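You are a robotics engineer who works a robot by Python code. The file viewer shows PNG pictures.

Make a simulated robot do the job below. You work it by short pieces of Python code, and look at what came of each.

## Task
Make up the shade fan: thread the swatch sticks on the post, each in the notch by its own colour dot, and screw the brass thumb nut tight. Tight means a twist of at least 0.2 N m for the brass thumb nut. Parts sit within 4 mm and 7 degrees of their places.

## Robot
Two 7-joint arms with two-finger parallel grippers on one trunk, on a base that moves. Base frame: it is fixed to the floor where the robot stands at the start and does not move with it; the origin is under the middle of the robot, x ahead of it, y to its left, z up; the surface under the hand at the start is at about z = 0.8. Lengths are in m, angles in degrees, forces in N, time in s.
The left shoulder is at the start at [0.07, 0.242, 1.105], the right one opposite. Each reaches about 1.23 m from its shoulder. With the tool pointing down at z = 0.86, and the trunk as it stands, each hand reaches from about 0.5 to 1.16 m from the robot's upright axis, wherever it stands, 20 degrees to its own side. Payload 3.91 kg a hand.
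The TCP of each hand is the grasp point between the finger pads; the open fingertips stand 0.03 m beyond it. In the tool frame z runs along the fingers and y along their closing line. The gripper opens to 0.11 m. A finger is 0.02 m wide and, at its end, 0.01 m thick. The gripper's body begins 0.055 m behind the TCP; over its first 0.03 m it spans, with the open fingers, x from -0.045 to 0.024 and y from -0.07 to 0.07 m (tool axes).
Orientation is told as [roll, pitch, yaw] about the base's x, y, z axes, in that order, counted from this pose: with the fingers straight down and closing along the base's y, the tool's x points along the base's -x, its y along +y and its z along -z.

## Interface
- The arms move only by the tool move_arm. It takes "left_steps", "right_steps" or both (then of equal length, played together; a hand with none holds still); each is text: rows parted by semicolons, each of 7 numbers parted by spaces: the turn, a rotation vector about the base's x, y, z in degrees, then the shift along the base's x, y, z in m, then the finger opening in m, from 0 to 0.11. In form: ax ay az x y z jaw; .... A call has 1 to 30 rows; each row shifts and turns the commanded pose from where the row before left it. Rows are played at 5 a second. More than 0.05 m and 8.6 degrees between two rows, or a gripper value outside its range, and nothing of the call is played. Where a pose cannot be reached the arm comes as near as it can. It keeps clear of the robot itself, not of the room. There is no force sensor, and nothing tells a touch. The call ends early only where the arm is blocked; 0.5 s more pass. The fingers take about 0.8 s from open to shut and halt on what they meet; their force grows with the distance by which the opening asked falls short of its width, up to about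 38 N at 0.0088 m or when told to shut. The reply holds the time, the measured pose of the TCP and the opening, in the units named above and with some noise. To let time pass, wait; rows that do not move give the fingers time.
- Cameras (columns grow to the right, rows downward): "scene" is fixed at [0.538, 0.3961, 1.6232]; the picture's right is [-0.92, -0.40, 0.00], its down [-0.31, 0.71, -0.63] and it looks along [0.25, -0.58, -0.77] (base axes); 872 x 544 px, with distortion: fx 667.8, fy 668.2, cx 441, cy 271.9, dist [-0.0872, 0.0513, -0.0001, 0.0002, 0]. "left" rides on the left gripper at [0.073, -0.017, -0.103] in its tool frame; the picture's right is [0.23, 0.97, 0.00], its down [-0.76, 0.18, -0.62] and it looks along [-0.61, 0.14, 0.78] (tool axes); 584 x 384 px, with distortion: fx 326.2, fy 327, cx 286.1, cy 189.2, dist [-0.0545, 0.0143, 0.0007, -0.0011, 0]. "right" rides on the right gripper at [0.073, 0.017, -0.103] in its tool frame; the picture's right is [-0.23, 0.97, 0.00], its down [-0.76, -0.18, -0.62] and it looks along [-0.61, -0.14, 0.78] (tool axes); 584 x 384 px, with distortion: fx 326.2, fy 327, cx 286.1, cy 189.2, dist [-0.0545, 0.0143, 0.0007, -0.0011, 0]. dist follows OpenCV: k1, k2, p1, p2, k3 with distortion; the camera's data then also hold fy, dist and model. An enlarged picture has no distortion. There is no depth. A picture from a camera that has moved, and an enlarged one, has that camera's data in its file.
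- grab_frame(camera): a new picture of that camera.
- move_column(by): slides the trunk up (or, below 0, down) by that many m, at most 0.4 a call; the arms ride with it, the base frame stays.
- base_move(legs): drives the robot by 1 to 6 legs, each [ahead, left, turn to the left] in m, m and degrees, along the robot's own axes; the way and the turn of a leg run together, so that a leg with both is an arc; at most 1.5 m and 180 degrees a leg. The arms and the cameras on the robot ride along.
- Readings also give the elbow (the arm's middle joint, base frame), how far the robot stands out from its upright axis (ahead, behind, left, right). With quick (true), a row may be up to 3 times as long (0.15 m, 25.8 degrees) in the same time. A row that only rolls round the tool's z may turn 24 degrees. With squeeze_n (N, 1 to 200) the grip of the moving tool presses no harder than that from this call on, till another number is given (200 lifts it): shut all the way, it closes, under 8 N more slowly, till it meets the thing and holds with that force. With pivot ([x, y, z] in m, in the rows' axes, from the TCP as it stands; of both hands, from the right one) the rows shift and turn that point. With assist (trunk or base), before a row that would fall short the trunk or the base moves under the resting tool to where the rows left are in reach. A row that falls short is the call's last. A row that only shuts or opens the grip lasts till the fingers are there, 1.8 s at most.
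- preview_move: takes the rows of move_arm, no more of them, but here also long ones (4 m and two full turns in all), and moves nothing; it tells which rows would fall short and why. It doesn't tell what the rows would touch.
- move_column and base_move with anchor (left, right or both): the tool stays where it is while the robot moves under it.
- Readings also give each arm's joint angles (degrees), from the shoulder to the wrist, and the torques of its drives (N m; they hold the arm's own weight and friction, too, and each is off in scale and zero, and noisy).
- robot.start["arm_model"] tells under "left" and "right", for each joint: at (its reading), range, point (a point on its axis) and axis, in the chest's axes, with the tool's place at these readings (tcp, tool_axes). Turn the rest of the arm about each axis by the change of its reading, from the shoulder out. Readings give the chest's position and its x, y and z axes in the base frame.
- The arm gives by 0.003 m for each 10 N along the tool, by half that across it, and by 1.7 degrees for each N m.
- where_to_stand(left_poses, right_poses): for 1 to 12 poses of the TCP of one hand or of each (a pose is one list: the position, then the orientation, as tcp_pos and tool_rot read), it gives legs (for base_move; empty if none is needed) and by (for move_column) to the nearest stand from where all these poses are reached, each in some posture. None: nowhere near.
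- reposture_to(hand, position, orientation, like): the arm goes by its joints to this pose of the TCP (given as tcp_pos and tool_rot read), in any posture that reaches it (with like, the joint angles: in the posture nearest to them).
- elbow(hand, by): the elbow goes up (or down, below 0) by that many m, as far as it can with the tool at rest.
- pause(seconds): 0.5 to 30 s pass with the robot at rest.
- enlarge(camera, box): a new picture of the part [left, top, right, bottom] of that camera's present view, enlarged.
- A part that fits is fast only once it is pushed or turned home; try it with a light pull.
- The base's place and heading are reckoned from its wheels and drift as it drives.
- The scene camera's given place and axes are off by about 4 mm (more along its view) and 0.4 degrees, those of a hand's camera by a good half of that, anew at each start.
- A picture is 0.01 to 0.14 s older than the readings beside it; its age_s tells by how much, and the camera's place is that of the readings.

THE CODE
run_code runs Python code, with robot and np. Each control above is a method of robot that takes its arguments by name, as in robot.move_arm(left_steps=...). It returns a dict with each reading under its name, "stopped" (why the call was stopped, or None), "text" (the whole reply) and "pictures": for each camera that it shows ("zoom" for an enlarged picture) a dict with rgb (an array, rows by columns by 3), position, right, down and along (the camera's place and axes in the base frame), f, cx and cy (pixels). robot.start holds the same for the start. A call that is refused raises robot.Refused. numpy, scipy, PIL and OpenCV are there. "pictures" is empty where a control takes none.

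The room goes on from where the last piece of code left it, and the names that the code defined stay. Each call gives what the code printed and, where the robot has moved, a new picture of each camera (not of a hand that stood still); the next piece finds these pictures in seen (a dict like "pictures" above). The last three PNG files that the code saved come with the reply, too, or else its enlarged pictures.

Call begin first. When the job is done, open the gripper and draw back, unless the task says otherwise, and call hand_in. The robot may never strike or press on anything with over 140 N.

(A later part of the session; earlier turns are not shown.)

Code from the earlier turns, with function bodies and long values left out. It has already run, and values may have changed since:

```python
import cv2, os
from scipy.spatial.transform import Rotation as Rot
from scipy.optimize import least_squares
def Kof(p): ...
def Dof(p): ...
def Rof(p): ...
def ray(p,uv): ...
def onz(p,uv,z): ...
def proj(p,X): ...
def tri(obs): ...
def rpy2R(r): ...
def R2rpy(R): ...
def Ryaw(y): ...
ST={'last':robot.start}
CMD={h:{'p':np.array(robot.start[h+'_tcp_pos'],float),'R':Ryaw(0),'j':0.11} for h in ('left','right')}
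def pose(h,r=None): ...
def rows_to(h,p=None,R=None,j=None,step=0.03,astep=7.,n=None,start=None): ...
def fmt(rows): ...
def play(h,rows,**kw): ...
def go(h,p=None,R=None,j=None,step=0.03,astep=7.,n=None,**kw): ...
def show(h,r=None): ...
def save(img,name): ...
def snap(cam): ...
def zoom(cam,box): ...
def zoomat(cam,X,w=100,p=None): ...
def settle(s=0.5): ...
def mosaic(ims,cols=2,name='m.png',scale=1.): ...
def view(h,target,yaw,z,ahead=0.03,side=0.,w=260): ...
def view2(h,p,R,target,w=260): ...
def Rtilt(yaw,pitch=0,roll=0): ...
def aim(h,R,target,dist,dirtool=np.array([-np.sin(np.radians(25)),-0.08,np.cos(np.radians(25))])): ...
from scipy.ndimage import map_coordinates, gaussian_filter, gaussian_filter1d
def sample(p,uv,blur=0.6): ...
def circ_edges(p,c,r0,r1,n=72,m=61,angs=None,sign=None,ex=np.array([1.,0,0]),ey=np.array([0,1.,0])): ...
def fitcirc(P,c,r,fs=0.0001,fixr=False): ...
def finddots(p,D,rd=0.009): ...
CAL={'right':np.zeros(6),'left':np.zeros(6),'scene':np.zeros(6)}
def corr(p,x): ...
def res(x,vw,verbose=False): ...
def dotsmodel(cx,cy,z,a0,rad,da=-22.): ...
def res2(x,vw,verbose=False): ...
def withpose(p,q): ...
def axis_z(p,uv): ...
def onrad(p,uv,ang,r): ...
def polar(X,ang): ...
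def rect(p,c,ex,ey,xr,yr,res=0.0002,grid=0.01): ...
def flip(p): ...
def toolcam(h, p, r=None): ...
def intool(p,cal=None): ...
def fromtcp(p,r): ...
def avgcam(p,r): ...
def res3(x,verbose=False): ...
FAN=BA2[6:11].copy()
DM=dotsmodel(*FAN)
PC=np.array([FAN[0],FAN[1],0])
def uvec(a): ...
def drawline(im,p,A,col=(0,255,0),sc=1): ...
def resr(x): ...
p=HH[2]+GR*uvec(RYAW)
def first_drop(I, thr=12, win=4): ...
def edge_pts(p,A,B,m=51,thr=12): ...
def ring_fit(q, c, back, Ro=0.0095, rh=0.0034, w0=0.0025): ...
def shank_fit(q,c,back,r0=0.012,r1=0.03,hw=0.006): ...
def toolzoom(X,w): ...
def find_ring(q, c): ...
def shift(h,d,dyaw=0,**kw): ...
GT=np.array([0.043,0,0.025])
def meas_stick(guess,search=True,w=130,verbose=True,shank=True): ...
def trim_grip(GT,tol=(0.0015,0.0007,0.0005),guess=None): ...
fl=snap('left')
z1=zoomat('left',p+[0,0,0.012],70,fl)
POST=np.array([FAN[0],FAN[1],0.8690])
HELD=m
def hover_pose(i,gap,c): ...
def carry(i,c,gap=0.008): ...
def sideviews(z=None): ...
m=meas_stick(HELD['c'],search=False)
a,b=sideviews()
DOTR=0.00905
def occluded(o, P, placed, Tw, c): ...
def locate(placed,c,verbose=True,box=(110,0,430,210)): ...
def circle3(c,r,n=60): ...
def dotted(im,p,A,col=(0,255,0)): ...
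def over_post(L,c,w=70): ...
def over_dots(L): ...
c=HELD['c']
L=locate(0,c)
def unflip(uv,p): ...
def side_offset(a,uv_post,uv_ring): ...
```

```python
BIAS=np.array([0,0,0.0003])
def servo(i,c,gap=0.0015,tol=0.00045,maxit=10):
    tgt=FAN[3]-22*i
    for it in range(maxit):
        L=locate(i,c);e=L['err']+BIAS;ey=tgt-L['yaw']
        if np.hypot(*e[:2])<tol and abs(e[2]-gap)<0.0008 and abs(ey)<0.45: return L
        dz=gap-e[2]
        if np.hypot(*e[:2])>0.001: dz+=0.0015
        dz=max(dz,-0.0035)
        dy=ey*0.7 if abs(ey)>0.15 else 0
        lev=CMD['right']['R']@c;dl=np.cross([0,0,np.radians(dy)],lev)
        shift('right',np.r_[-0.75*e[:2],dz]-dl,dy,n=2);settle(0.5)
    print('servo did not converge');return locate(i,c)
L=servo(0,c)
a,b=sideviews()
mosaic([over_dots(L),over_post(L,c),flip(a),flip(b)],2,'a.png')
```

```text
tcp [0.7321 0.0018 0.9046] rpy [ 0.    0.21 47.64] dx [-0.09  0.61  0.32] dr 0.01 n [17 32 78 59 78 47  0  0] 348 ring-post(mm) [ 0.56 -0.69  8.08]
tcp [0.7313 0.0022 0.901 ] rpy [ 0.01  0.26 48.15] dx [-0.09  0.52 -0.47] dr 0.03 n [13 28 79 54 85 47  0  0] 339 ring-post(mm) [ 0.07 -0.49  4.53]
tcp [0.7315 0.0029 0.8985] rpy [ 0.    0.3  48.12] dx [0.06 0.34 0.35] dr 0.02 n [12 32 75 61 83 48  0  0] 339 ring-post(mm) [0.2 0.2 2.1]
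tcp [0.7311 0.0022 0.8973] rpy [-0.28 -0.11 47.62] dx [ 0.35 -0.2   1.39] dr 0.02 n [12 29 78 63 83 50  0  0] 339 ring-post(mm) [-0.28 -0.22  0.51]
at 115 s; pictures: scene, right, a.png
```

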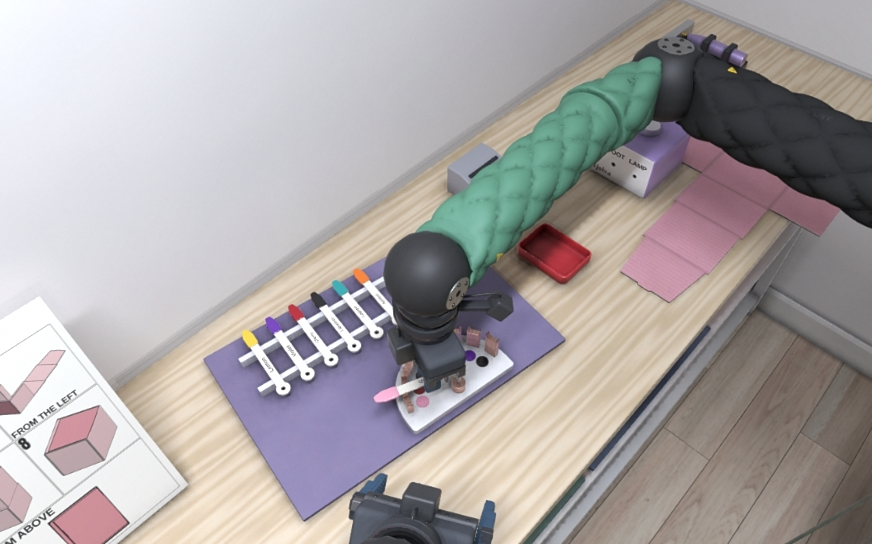

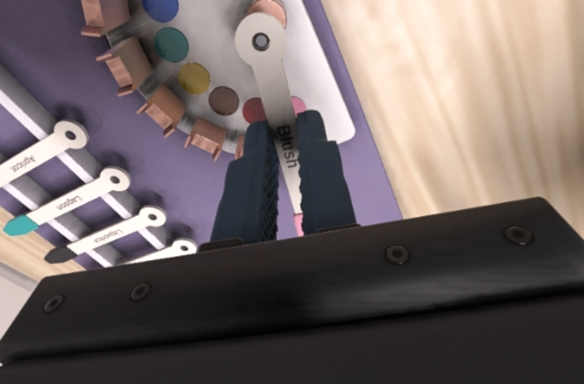

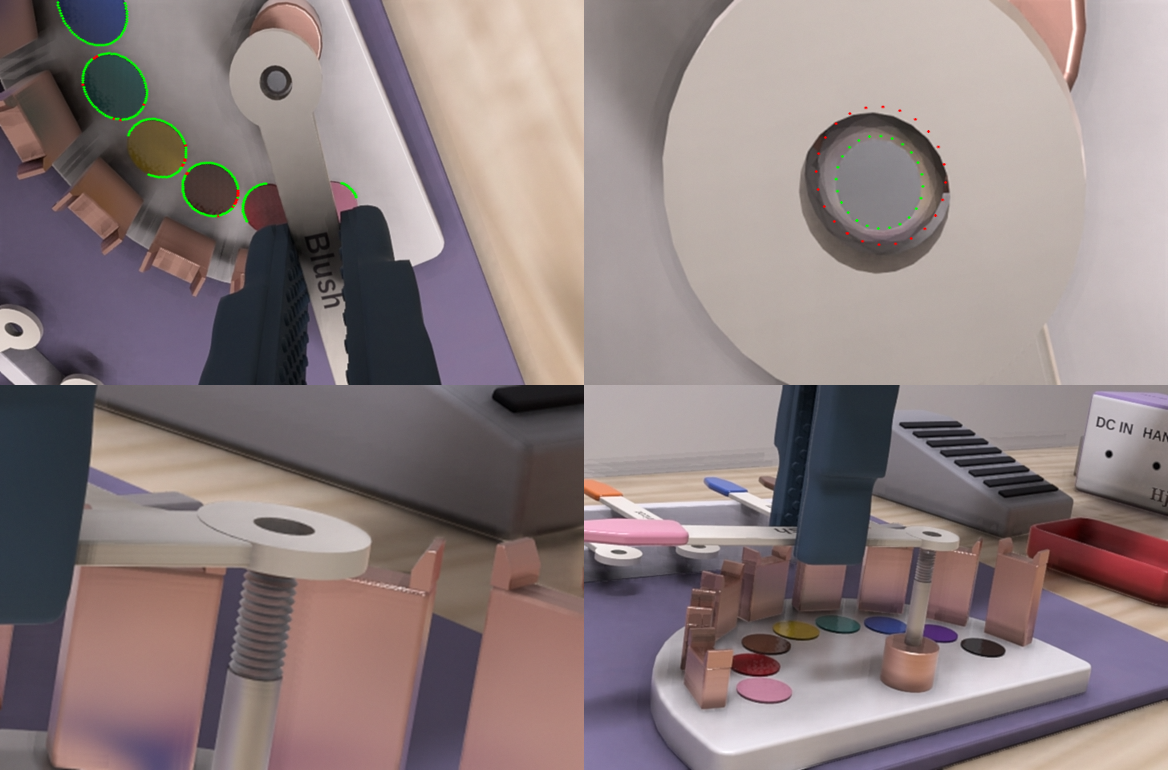

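```python
def ring_shift(c):
    q=toolzoom(c,130);a=ring_fit(q,c,180,w0=0.0018);return (a['c']-c)[:2],a
def descend(i,c,to,step=0.003,gain=0.5,lim=0.0004):
    # 'to': wanted height of the ring's underside relative to the post top
    tgt=FAN[3]-22*i;L=locate(i,c,verbose=False)
    for it in range(20):
        e=L['err']+BIAS
        if e[2]<to+0.0006: break
        dz=max(to-e[2],-step);ey=tgt-L['yaw'];dy=ey*0.4 if abs(ey)>0.25 else 0
        lev=CMD['right']['R']@c;dl=np.cross([0,0,np.radians(dy)],lev)
        shift('right',np.r_[-gain*e[:2],dz]-dl,dy,n=max(2,int(np.ceil(-dz/0.0015))));settle(0.5)
        L=locate(i,c,verbose=False);sh,a=ring_shift(c)
        print('ring-post',((L['err']+BIAS)*1e3).round(2),'yaw err %.2f'%(L['yaw']-tgt),'slip',(sh*1e3).round(2),'R %.3f'%(a['R']*1e3),'n',L['n'].sum(),'zread',ST['last']['right_tcp_pos'][2],'%.4f'%L['p'][2])
        if np.linalg.norm(sh)>lim: print('RING MOVED IN GRIP');return L,False
    return L,True
L,ok=descend(0,c,-0.006,step=0.0025)
a,b=sideviews()
mosaic([over_dots(L),over_post(L,c),flip(a),flip(b)],2,'a.png')
```

```text
ring-post [ 0.4  -0.29 -1.33] yaw err -0.24 slip [0.04 0.04] R 9.482 n 305 zread 0.8949 0.8951
ring-post [-0.3   0.25 -4.71] yaw err -0.23 slip [0.04 0.04] R 9.483 n 307 zread 0.8919 0.8917
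ring-post [-0.11  0.51 -5.21] yaw err -0.18 slip [0.04 0.04] R 9.486 n 306 zread 0.8914 0.8912
ring-post [-0.51  0.28 -6.35] yaw err -0.00 slip [ 0.03 -0.03] R 9.493 n 304 zread 0.8906 0.8901
at 120 s; pictures: scene, right, a.png
```

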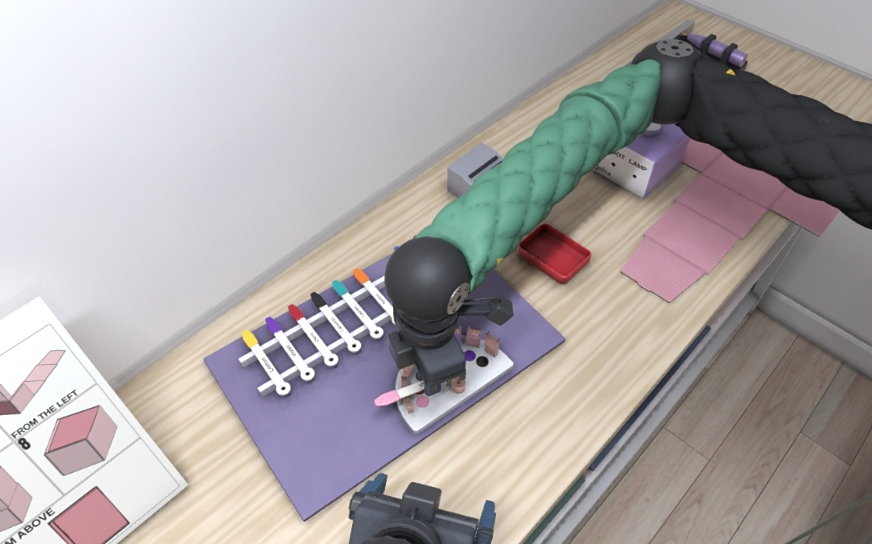

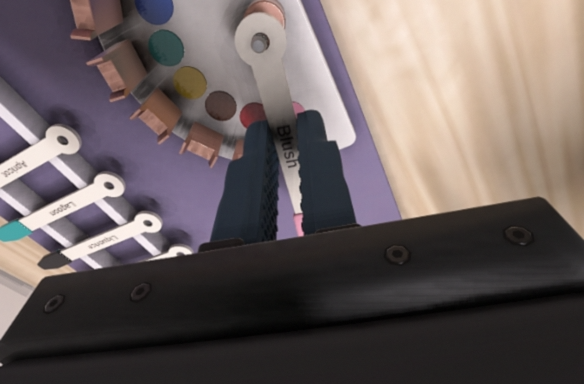

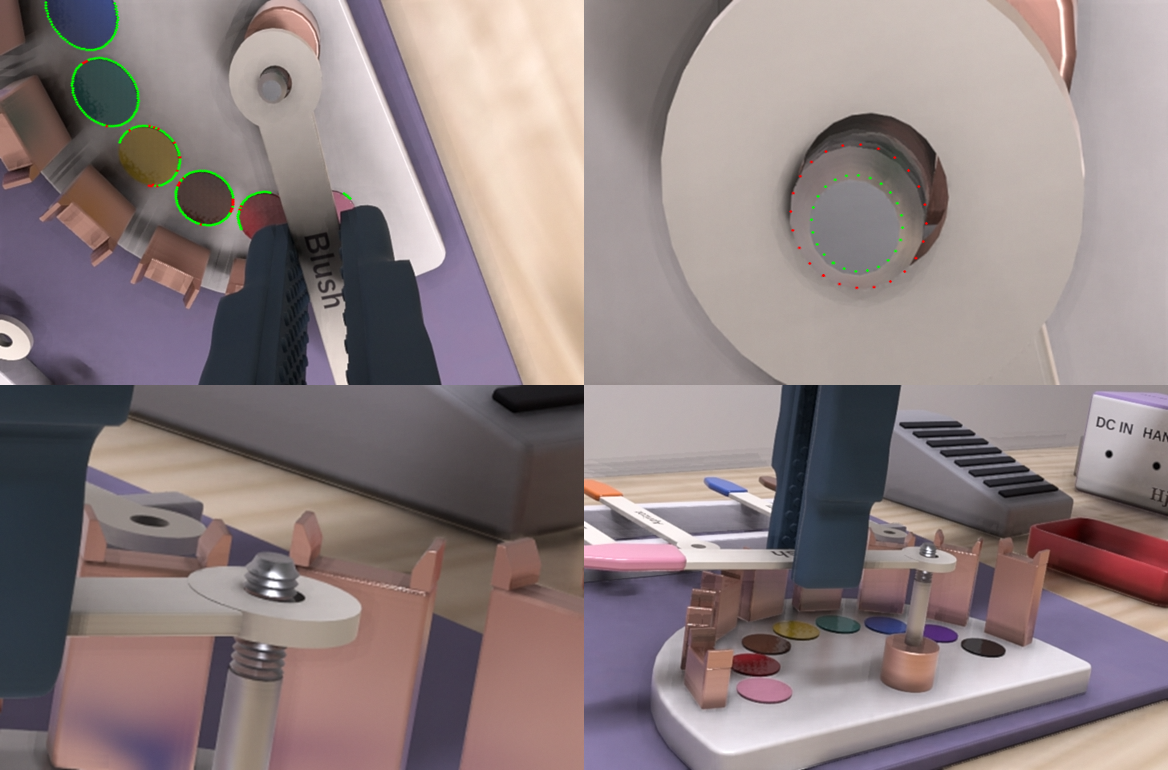

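```python
def floor_rel(i): return FAN[2]+0.0135+0.003*i-POST[2]
L,ok=descend(0,c,floor_rel(0)+0.007,step=0.004)
def notch_pt(i): return PC+uvec(FAN[3]-22*i)*0.0735+[0,0,FAN[2]+0.0135+0.003*i]
def lookall(i,name='a.png'):
    fl=snap('left');a=zoomat('left',np.r_[POST[:2],0.846],90,fl);b=zoomat('left',notch_pt(i)+[0,0,0.003],70,fl)
    s_=zoomat('scene',notch_pt(i),90);f=snap('right')
    mosaic([flip(a),flip(b),cv2.resize(s_['rgb'],(584,365)),zoom('right',(160,10,420,250))],2,name)
lookall(0)
```

```text
ring-post [ -0.02   0.76 -10.07] yaw err -0.16 slip [ 0.03 -0.03] R 9.500 n 307 zread 0.8859 0.8863
ring-post [ -0.35   0.91 -13.04] yaw err -0.07 slip [ 0.07 -0.13] R 9.696 n 301 zread 0.883 0.8832
ring-post [  0.47   0.09 -18.89] yaw err -0.22 slip [-1.35 -0.39] R 9.785 n 309 zread 0.8766 0.8775
RING MOVED IN GRIP
at 124 s; pictures: scene, right, a.png
```

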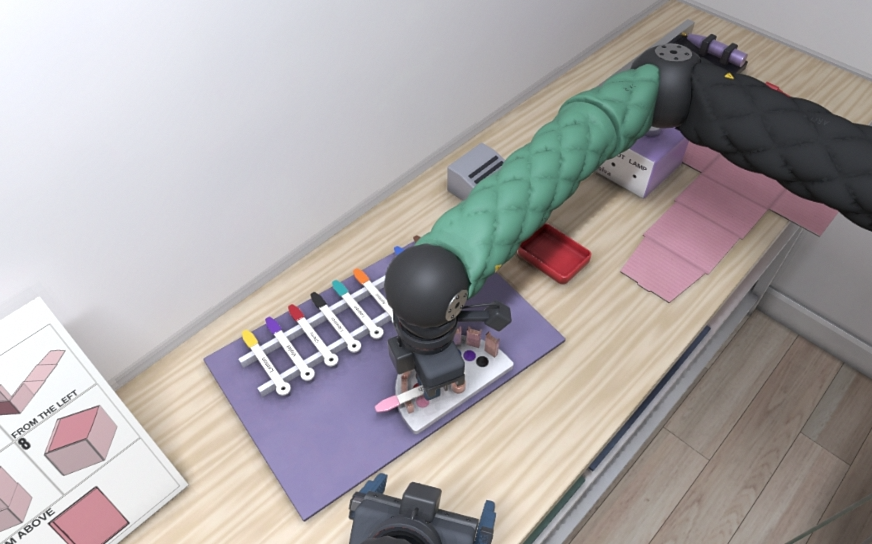

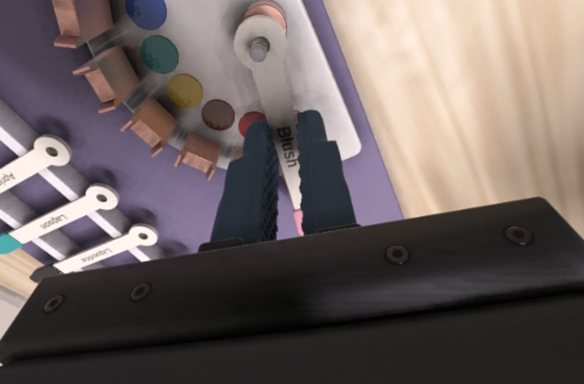

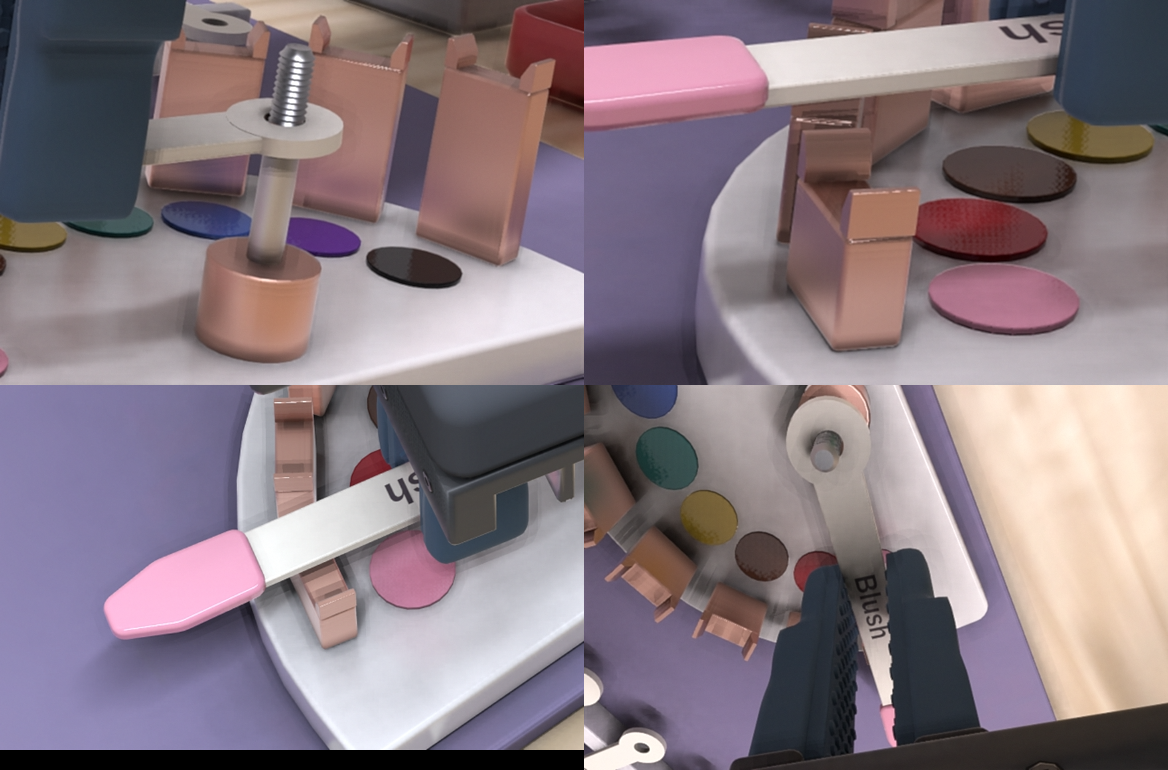

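```python
fl=snap('left');a=zoomat('left',POST-[0,0,0.012],50,fl);b=zoomat('left',np.r_[POST[:2],0.852]+0.05*uvec(48),170,fl)
L=locate(0,c);sh,af=ring_shift(c);im=toolzoom(c,130);I=im['rgb'].copy();dotted(I,im,af['Po']);
mosaic([flip(a),flip(b),over_post(L,c),I],2,'a.png');print(a['f'],b['f'],af['e'],af['n'])
print(ST['last']['text'])
```

```text
tcp [0.7318 0.0025 0.8775] rpy [-0.2  -0.06 47.64] dx [ 0.76  0.94 -0.24] dr 0.03 n [ 0 33 81 55 85 56  0  0] 334 ring-post(mm) [  0.46   0.09 -19.18]
3800.6 1107.3 6.607642923707295e-05 82
t: 124.2
left_tcp_pos: [0.6533, 0.1704, 0.9268]
left_tool_rot: [0.2, -42.0, -80.9]
left_opening: 0.1101
left_joint angles: [52.8, 56.6, -48.4, 123.8, 94.0, -69.2, -23.5]
left_joint torques: [35.71, 22.66, 15.79, 3.46, -0.02, 0.6, -0.17]
left_elbow: [0.3413, 0.6767, 0.9272]
right_tcp_pos: [0.732, 0.0023, 0.8766]
right_tool_rot: [-0.2, 0.0, 47.7]
right_opening: 0.0111
right_joint angles: [85.2, 29.1, -87.0, 104.7, -94.6, 91.5, -152.2]
right_joint torques: [61.58, -1.14, 20.67, 2.36, 0.35, -0.13, -0.81]
right_elbow: [0.5591, -0.4732, 1.0674]
trunk travel left (down, up): [-0.55, 0.39]
robot x, y, heading: [0.0, 0.0024, -0.2]
stands out: [0.788, 0.27, 0.776, 0.546]
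chest position: [0.0118, 0.0023, 1.1007]
chest axes: [[1.0, 0.0, -0.0095], [0.0, 1.0, -0.002], [0.0095, 0.002, 1.0]]
at 124 s; pictures: a.png
```

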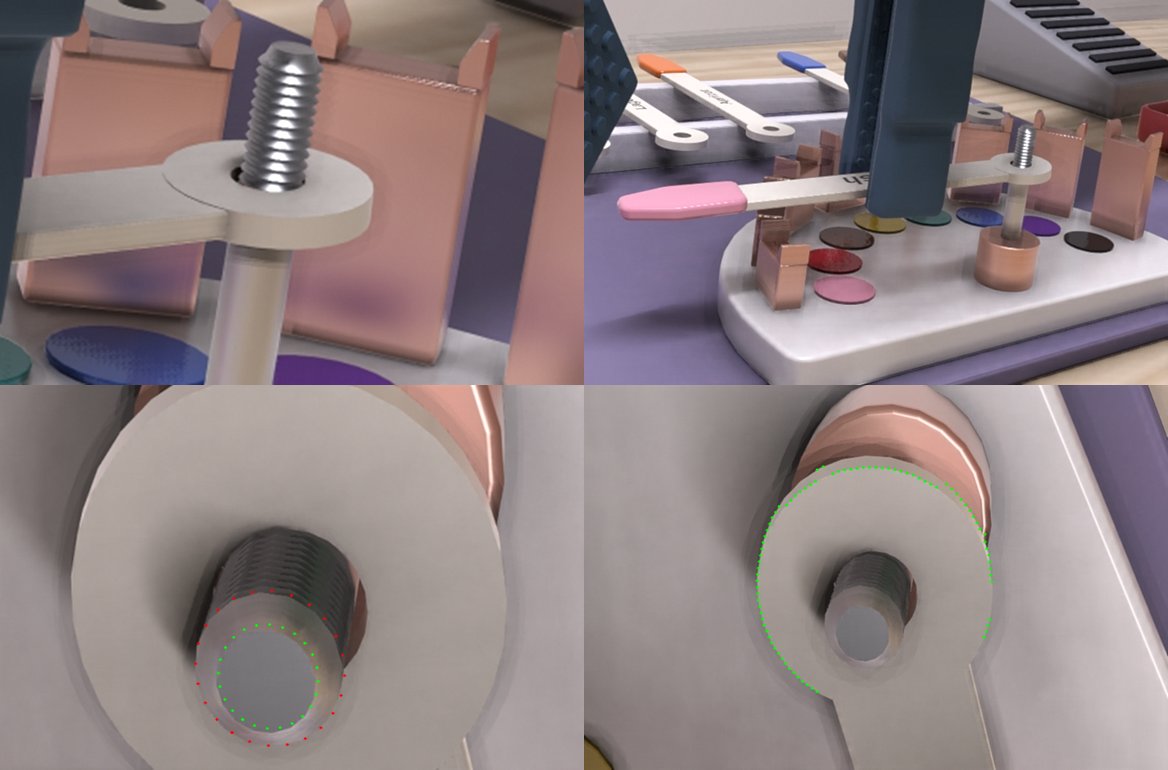

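```python
o_=im['position'];c1=o_+(af['c']-o_)*(0.0201-o_[2])/(af['c'][2]-o_[2]);print(c1)
def turn_about(h,ct,rv,d=(0,0,0),n=4):
    # turn by rv (deg, base axes) about the tool point ct, and shift by d
    c0=dict(CMD[h]);X=c0['p']+c0['R']@ct;rows=[];cur=c0
    for k in range(1,n+1):
        R=Rot.from_rotvec(np.array(rv)*k/n,degrees=True).as_matrix()@c0['R'];p=X+np.array(d)*k/n-R@ct
        rr,cur=rows_to(h,p,R,n=1,start=cur);rows+=rr
    r=play(h,rows);CMD[h]=cur;return r
t_=uvec(FAN[3]+90)
turn_about('right',c1,-6*t_,d=np.r_[-0.0004*uvec(FAN[3])[:2],0.001],n=6);settle(0.7);show('right')
L=locate(0,c1)
fl=snap('left');a=zoomat('left',POST-[0,0,0.012],50,fl);b=zoomat('left',np.r_[POST[:2],0.852]+0.05*uvec(48),170,fl)
sh,af=ring_shift(c1);print(sh*1e3,af['R'])
mosaic([flip(a),flip(b),over_post(L,c1),over_dots(L)],2,'a.png')
```

```text
[ 0.0429 -0.      0.0201]
right t 126.3 [0.7293 0.0003 0.8827] [ 0.  -6.2 47.6] open 0.0111 cmd [ 0.7296 -0.      0.8832] [ 0.02 -6.   47.63] q [84.4, 31.4, -85.6, 107.8, -97.6, 87.1, -151.5]
tcp [ 0.7296 -0.0002  0.8834] rpy [ 0.07 -6.21 47.58] dx [-0.14  0.46 -0.19] dr 0.05 n [ 9 32 75 63 78 47  0  0] 341 ring-post(mm) [ -0.22  -0.41 -13.23]
[0.4178 0.2345] 0.009646165397705858
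at 126 s; pictures: scene, right, a.png
```

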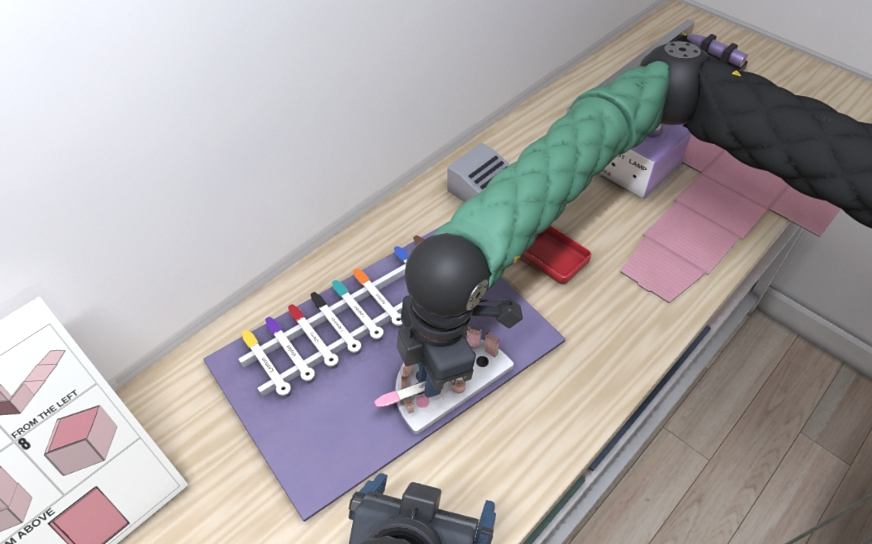

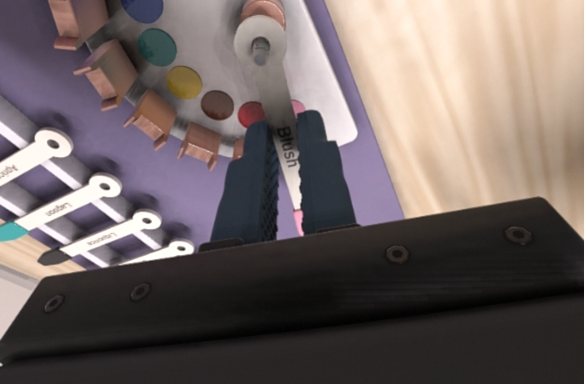

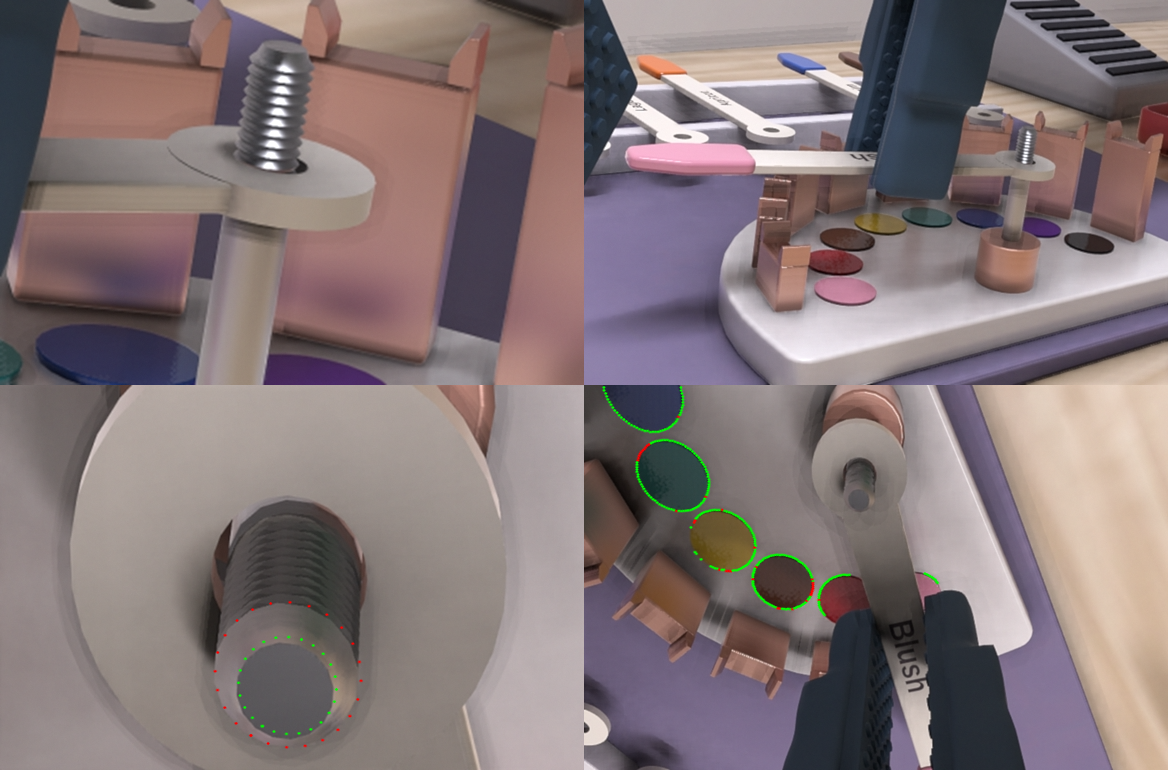

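```python
def ring_world(L,c):
    qz=toolzoom(c,110);qw=withpose(qz,L['q']);X=L['p']+L['R']@c
    a=ring_fit(qw,X,L['yaw'],w0=0.0016);return a,qw
a,qw=ring_world(L,c1)
print((a['c']-POST)*1e3,a['R'],a['e'],a['n'],(a['ci']-POST)*1e3,a['ri'])
sc=2;I=cv2.resize(qw['rgb'],None,fx=sc,fy=sc,interpolation=cv2.INTER_CUBIC)
def dotted(im,p,A,col=(0,255,0),sc=1):
    for u,v in (proj(p,np.array(A))+0.5)*sc-0.5: cv2.circle(im,(int(u*16),int(v*16)),12,col,-1,cv2.LINE_AA,4)
dotted(I,qw,circle3(a['c'],0.0095),sc=sc);dotted(I,qw,circle3(a['c'],0.00336,40),sc=sc);dotted(I,qw,circle3(POST-[0,0,0.0123],0.003,30),(255,0,0),sc=sc);dotted(I,qw,a['Po'],(0,0,255),sc=sc)
save(I,'a.png');print(L['R'].T@(a['c']-L['p'])*1e3)
```

```text
[ -1.1409  -0.8785 -10.2297] 0.009332889011559353 3.973856582750561e-05 67 [ -0.1278  -0.4914 -10.2297] 0.003486123822621868
[43.8649  0.3444 19.9955]
at 126 s; pictures: a.png
```

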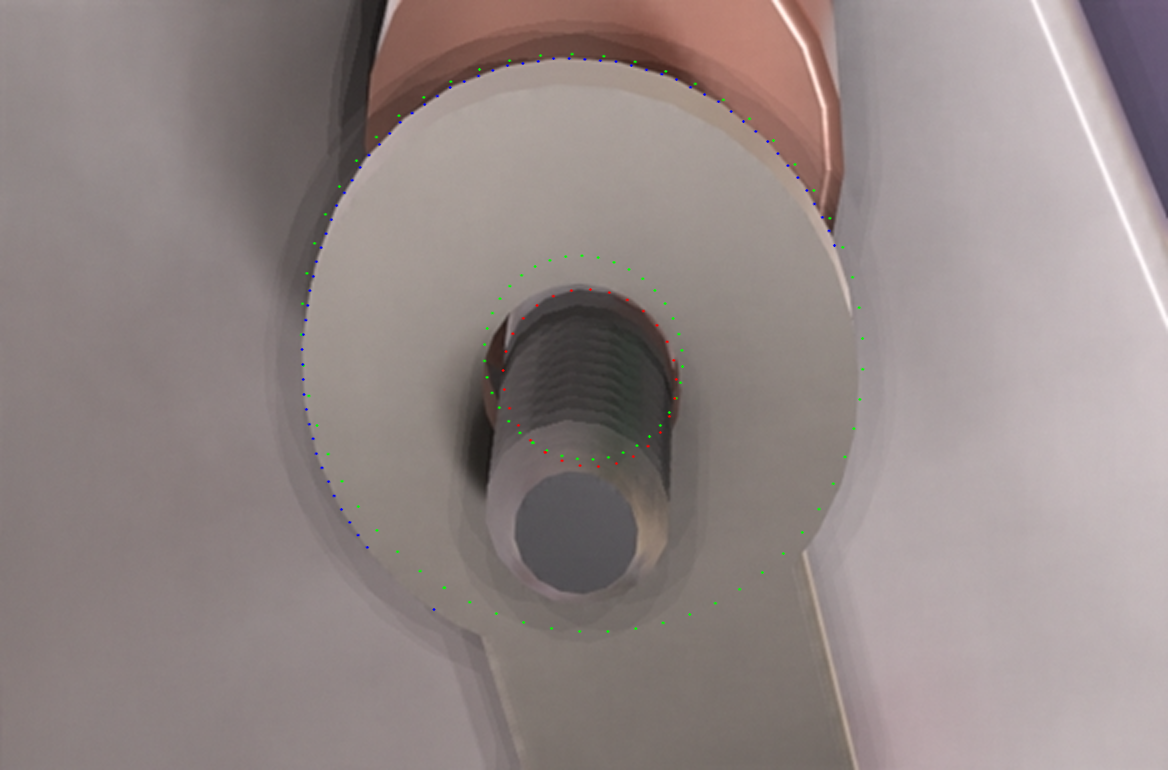

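```python
def ring_track(L,c,freex=False,draw=False):
    qz=toolzoom(c,110);qw=withpose(qz,L['q']);o=qw['position'];c=np.array(c,float);c0=c.copy()
    ao=np.radians(L['yaw']+np.linspace(50,310,130));do=np.c_[np.cos(ao),np.sin(ao),0*ao]
    def dists(X,uv):
        dt=np.linalg.norm(onz(qw,uv,X[2])[:,:2]-X[:2],axis=1)-0.0095
        db=np.linalg.norm(onz(qw,uv,X[2]-0.003)[:,:2]-X[:2],axis=1)-0.0095
        return np.minimum(dt,db),dt
    for w in (0.0018,0.0011):
        X=L['p']+L['R']@c;rr=np.linspace(0.0095-w,0.0095+w+0.0007,61)
        P=X+do[:,None]*rr[None,:,None];I=sample(qw,proj(qw,P.reshape(-1,3)).reshape(len(ao),61,2),0.8)
        g=np.linalg.norm(np.gradient(I,axis=1),axis=2);ok=~np.isnan(g).any(1);g=np.nan_to_num(g);k=np.argmax(g,1);ok&=(k>0)&(k<60);k=np.clip(k,1,59);ar=np.arange(len(k))
        g0,g1,g2=g[ar,k-1],g[ar,k],g[ar,k+1];dk=0.5*(g0-g2)/np.minimum(g0-2*g1+g2,-1e-9);ok&=g1>2.5
        uv=proj(qw,X+do*(rr[k]+np.clip(dk,-1,1)*(rr[1]-rr[0]))[:,None])[ok]
        def mk(x): return np.array([c0[0]+(x[2] if freex else 0),x[0],x[1]])
        def f(x):
            ds,dt=dists(L['p']+L['R']@mk(x),uv);return ds
        best=None
        for dz in (0,-0.0015,-0.003):
            s=least_squares(f,[c[1],c[2]+dz,c[0]-c0[0]],loss='cauchy',f_scale=w/25,x_scale=1e-3)
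            if best is None or s.cost<best.cost: best=s
        c=mk(best.x)
    n=(np.abs(best.fun)<0.00008).sum()
    if draw:
        I=qw['rgb'].copy();X=L['p']+L['R']@c;dotted(I,qw,circle3(X,0.0095));dotted(I,qw,circle3(X-[0,0,0.003],0.0095),(255,255,0));dotted(I,qw,circle3(X,0.00336,30));dotted(I,qw,circle3(POST,0.002,20),(255,0,0))
        return c,n,I
    return c,n
c2,n,I=ring_track(L,c1,draw=True);print(c2*1e3,n, ring_track(L,c1,freex=True))
go('right',j=0.0,squeeze_n=28);settle(0.7);show('right')
L=locate(0,c2);c3,n,I2=ring_track(L,c2,draw=True);print(c3*1e3,n)
mosaic([I,I2],2,'a.png')
```

```text
[42.9014 -0.0305 20.2651] 120 (array([ 0.0428, -0.0001,  0.0205]), np.int64(120))
right t 127.6 [0.7292 0.0002 0.8828] [ 0.  -6.3 47.6] open 0.0111 cmd [ 0.7296 -0.      0.8832] [ 0.02 -6.   47.63] q [84.4, 31.5, -85.6, 107.9, -97.6, 87.0, -151.5]
tcp [ 0.7296 -0.0002  0.8834] rpy [ 0.04 -6.34 47.54] dx [-0.71  0.04 -0.  ] dr 0.04 n [ 9 32 77 67 78 48  0  0] 344 ring-post(mm) [ -0.19  -0.35 -13.46]
[42.9014 -0.0358 20.2522] 118
at 128 s; pictures: scene, a.png
```

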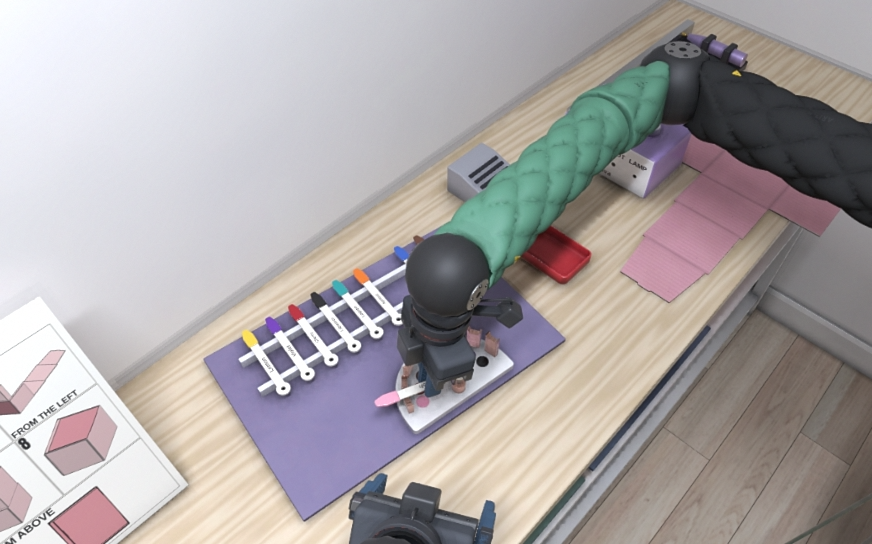

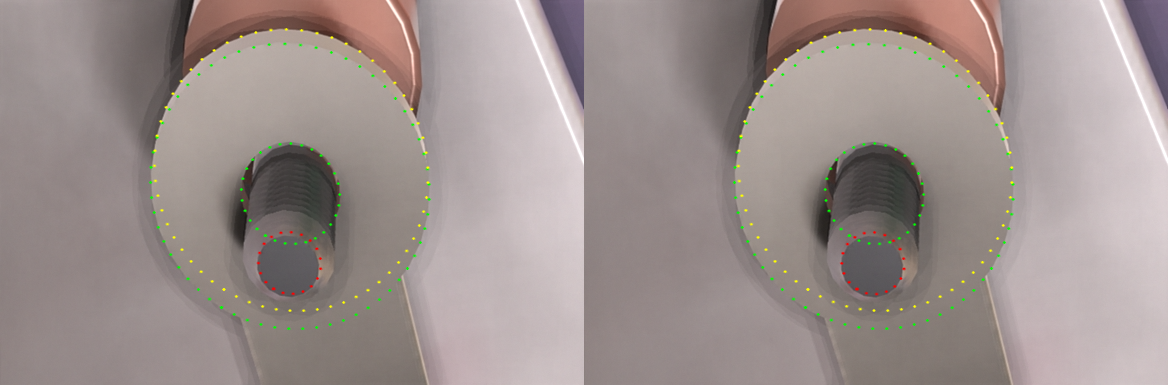

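```python
LOG=[]
def state(i,c,tag=''):
    L=locate(i,c,verbose=False);c2,n=ring_track(L,c)
    if n<45: c2=np.array(c)
    e=L['p']+L['R']@c2+[0,0,-0.003]-POST+BIAS;a=FAN[3]-22*i
    L['e']=e;L['c']=c2;L['ey']=a-L['yaw']
    print(tag,'ring-post',(e*1e3).round(2),'(out %.2f left %.2f)'%(e@uvec(a)*1e3,e@uvec(a+90)*1e3),'yaw err %.2f'%-L['ey'],'c',(c2*1e3).round(2),n,L['n'].sum(),'cmdz-z %.1f'%((CMD['right']['p'][2]-L['p'][2])*1e3))
    LOG.append((i,e.copy(),c2.copy(),CMD['right']['p'].copy(),L['p'].copy()))
    return L
def nudge(L,gain,dz,n=2,yawtol=0.3):
    dy=L['ey']*0.4 if abs(L['ey'])>yawtol else 0
    dl=np.cross([0,0,np.radians(dy)],CMD['right']['R']@L['c'])
    shift('right',np.r_[-gain*L['e'][:2],dz]-dl,dy,n=n);settle(0.5)
c=c3;L=state(0,c)
for it in range(10):
    lat=np.hypot(*L['e'][:2])
    if L['e'][2]<-0.0162: break
    if abs(L['c'][2]-c[2])>0.001: print('lagging');break
    nudge(L,0.7,-0.001 if lat<0.0003 else (-0.0003 if L['e'][2]>-0.0142 else 0),yawtol=0.6);L=state(0,L['c'])
fl=snap('left');a=zoomat('left',POST-[0,0,0.012],50,fl)
mosaic([flip(a),ring_track(L,L['c'],draw=True)[2]],2,'a.png')
```

```text
ring-post [ -0.2   -0.35 -13.12] (out -0.39 left -0.09) yaw err -0.32 c [42.9  -0.04 20.25] 118 311 cmdz-z -0.2
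 ring-post [  0.03  -0.5  -12.73] (out -0.35 left -0.36) yaw err -0.39 c [42.9  -0.03 20.27] 120 298 cmdz-z -0.9
 ring-post [  0.36   0.27 -13.83] (out 0.44 left -0.09) yaw err -0.29 c [42.9  -0.04 20.26] 120 301 cmdz-z 0.0
 ring-post [  0.51  -0.02 -13.86] (out 0.33 left -0.39) yaw err -0.31 c [42.9  -0.05 20.27] 121 292 cmdz-z -0.2
 ring-post [ -0.12   0.37 -13.9 ] (out 0.19 left 0.33) yaw err -0.29 c [42.9  -0.06 20.27] 117 304 cmdz-z -0.5
 ring-post [  0.46  -0.32 -13.74] (out 0.07 left -0.55) yaw err -0.38 c [42.9  -0.05 20.26] 121 297 cmdz-z -1.0
 ring-post [ -0.22   0.01 -13.74] (out -0.14 left 0.16) yaw err -0.32 c [42.9  -0.06 20.27] 118 300 cmdz-z -1.2
 ring-post [ -0.17   0.37 -14.18] (out 0.16 left 0.38) yaw err -0.31 c [42.9  -0.07 20.27] 118 305 cmdz-z -1.8
 ring-post [ -0.16   0.37 -14.18] (out 0.17 left 0.37) yaw err -0.31 c [42.9  -0.08 20.27] 118 305 cmdz-z -2.1
 ring-post [ -0.23   0.28 -14.97] (out 0.05 left 0.36) yaw err -0.19 c [42.9  -0.1  20.26] 119 303 cmdz-z -1.6
 ring-post [ -0.24   0.22 -15.97] (out 0.00 left 0.32) yaw err -0.28 c [42.9  -0.11 20.27] 116 308 cmdz-z -0.7
at 139 s; pictures: scene, right, a.png
```

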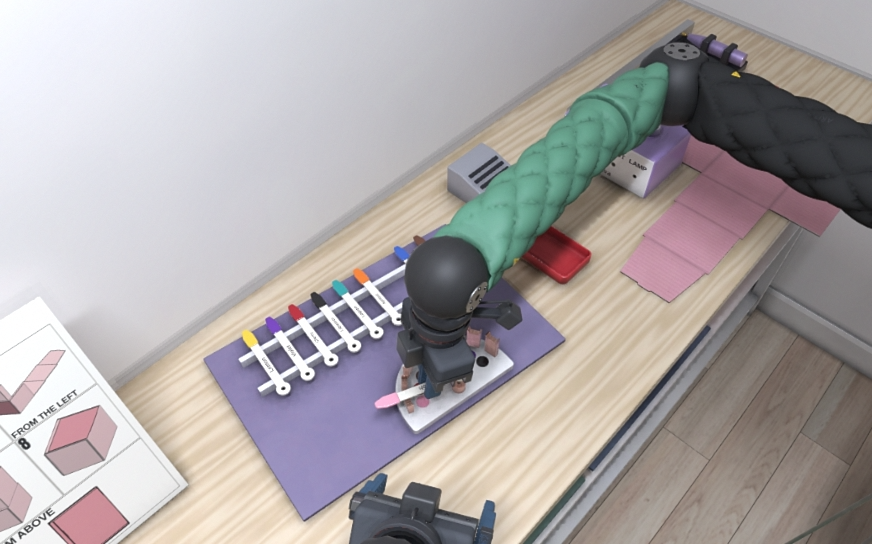

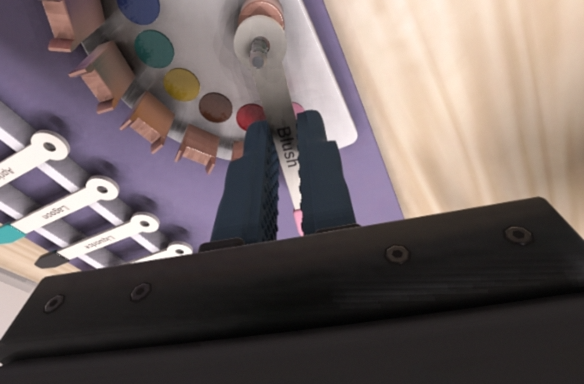

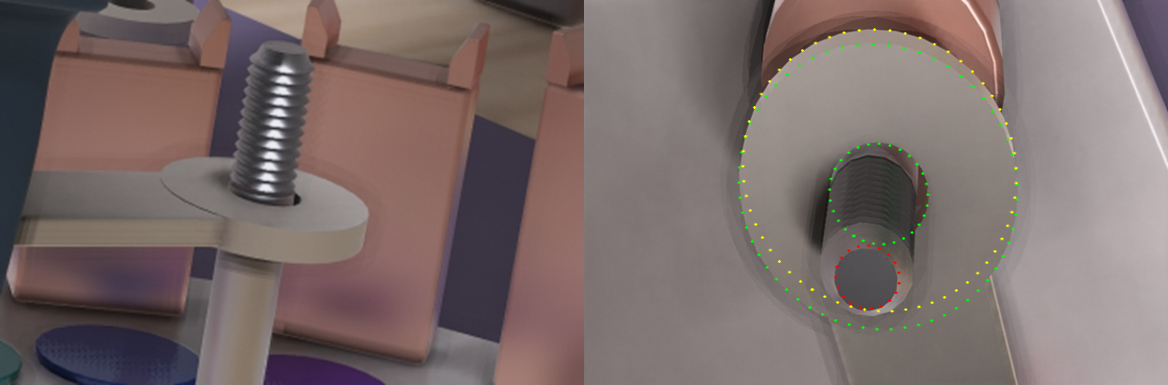

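```python
def slide(i,L,to,step=0.002,gain=0.6,lag=0.001):
    cz=L['c'][2]
    for it in range(30):
        if L['e'][2]<to+0.0006: return L,True
        nudge(L,gain,max(-step,to-L['e'][2]));L=state(i,L['c'])
        if abs(L['c'][2]-cz)>lag: print('lagging');return L,False
    return L,False
L,ok=slide(0,L,floor_rel(0)+0.007)
lookall(0)
```

```text
ring-post [ -0.09  -0.39 -17.28] (out -0.35 left -0.20) yaw err -0.35 c [42.9  -0.1  20.26] 118 299 cmdz-z -1.4
 ring-post [  0.19  -0.09 -20.16] (out 0.06 left -0.20) yaw err -0.32 c [42.9  -0.1  20.26] 116 293 cmdz-z -0.4
 ring-post [  0.4   -0.25 -20.55] (out 0.08 left -0.47) yaw err -0.03 c [42.9  -0.07 20.25] 122 302 cmdz-z -1.9
 ring-post [ -0.21  -0.19 -22.87] (out -0.28 left 0.03) yaw err 0.23 c [42.9  -0.07 20.2 ] 100 299 cmdz-z -1.6
 ring-post [  0.16  -0.41 -25.46] (out -0.20 left -0.40) yaw err 0.22 c [42.9  -0.07 20.21] 108 292 cmdz-z -1.1
 ring-post [  0.34   0.16 -27.08] (out 0.35 left -0.15) yaw err 0.21 c [42.9  -0.09 20.24] 113 294 cmdz-z -1.5
 ring-post [ -0.31   0.06 -28.46] (out -0.16 left 0.27) yaw err 0.27 c [42.9  -0.1  20.26] 106 294 cmdz-z -1.6
at 147 s; pictures: scene, right, a.png
```

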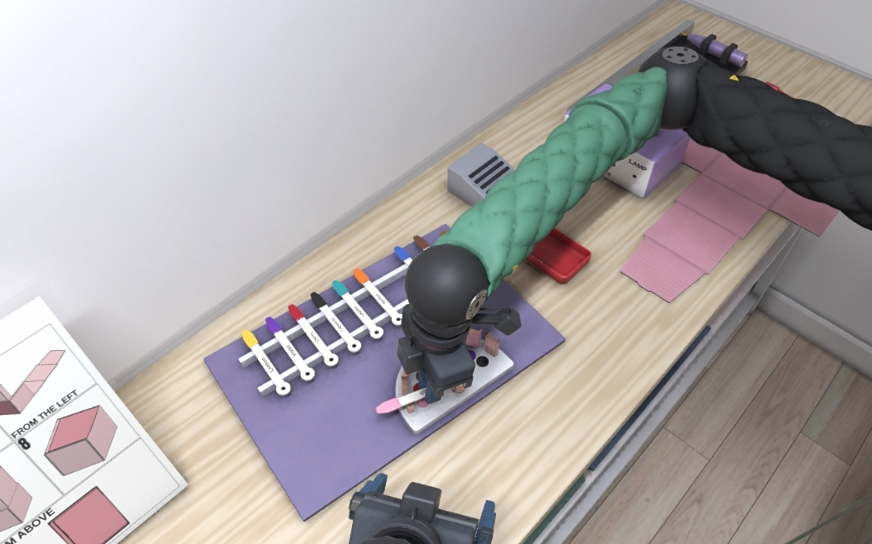

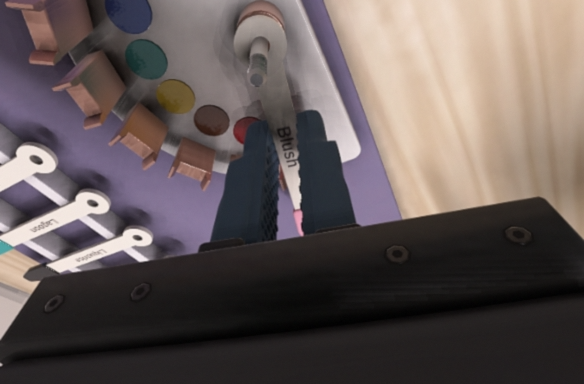

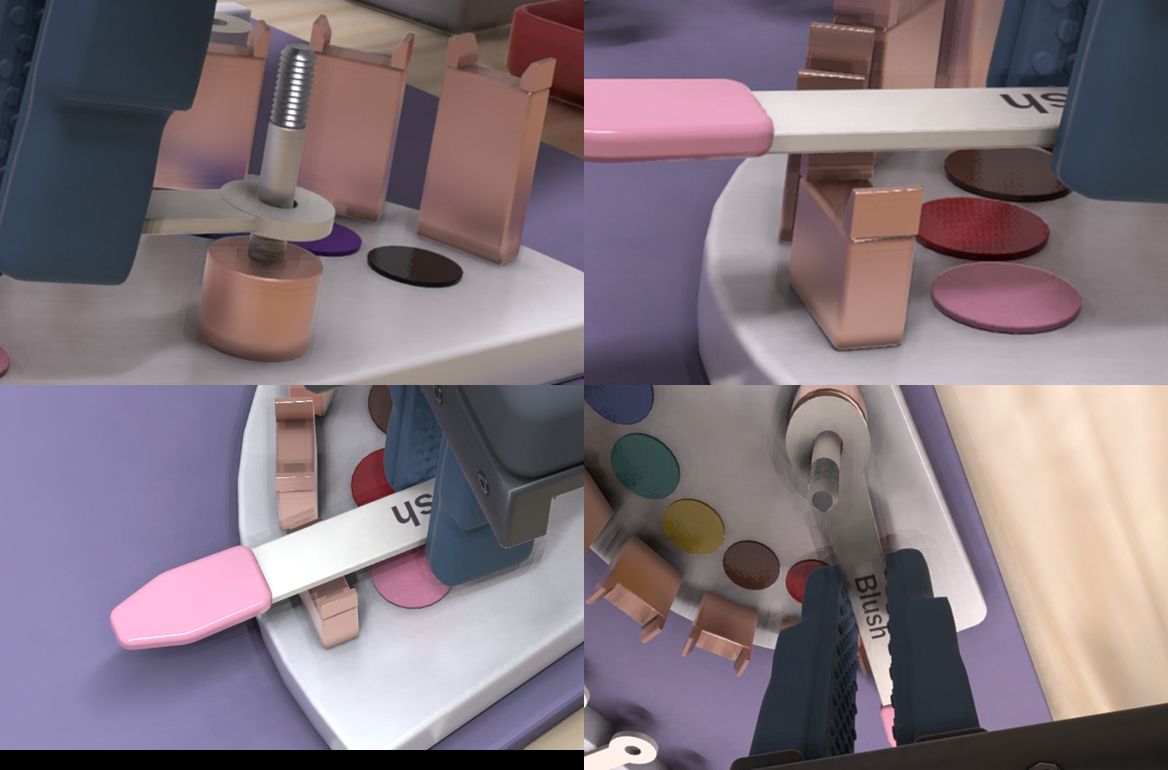

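```python
L,ok=slide(0,L,floor_rel(0)+0.001)
lookall(0)
```

```text
ring-post [  0.29   0.43 -31.23] (out 0.51 left 0.07) yaw err 0.24 c [42.9  -0.11 20.27] 101 284 cmdz-z -0.9
 ring-post [  0.54   0.03 -33.35] (out 0.39 left -0.38) yaw err 0.22 c [42.9  -0.11 20.29] 99 272 cmdz-z -0.7
 ring-post [  0.46   0.24 -34.74] (out 0.49 left -0.18) yaw err 0.25 c [42.9  -0.11 20.28] 103 279 cmdz-z -0.6
at 151 s; pictures: scene, right, a.png
```

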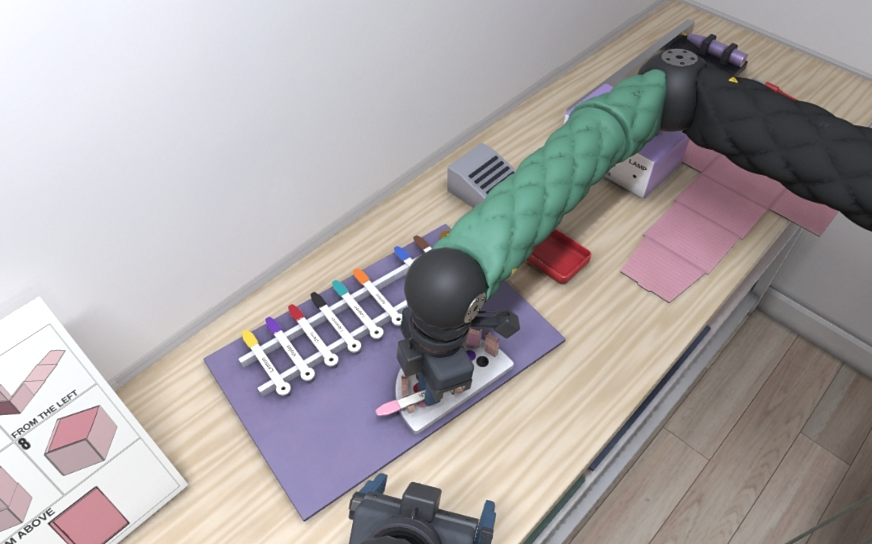

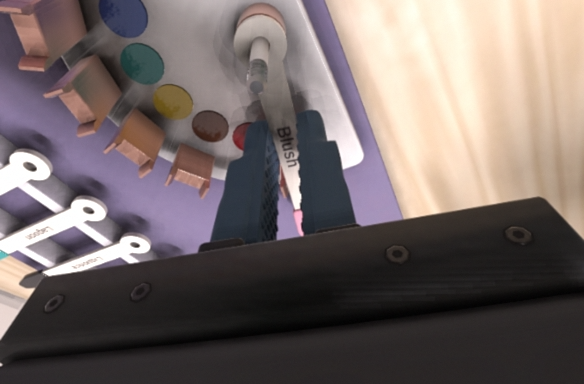

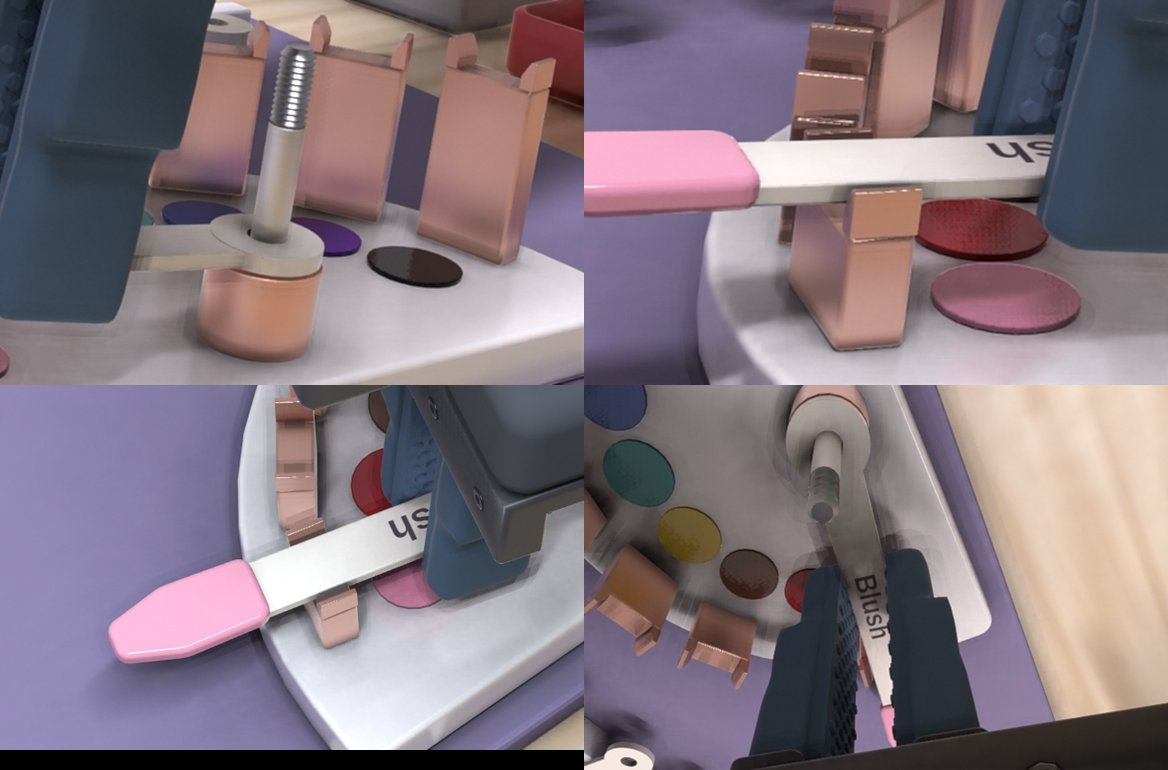

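```python
go('right',j=0.019);settle(0.6);show('right')
shift('right',[0,0,0.015],step=0.005);shift('right',[0,0,0.045],step=0.015);settle(0.5)
lookall(0)
```

```text
right t 152.1 [0.7288 0.0004 0.8619] [-0.1 -5.9 48.2] open 0.019 cmd [0.7286 0.0001 0.861 ] [ 0.02 -6.   47.9 ] q [83.1, 31.2, -86.5, 107.3, -98.8, 86.2, -152.3]
at 155 s; pictures: scene, right, a.png
```

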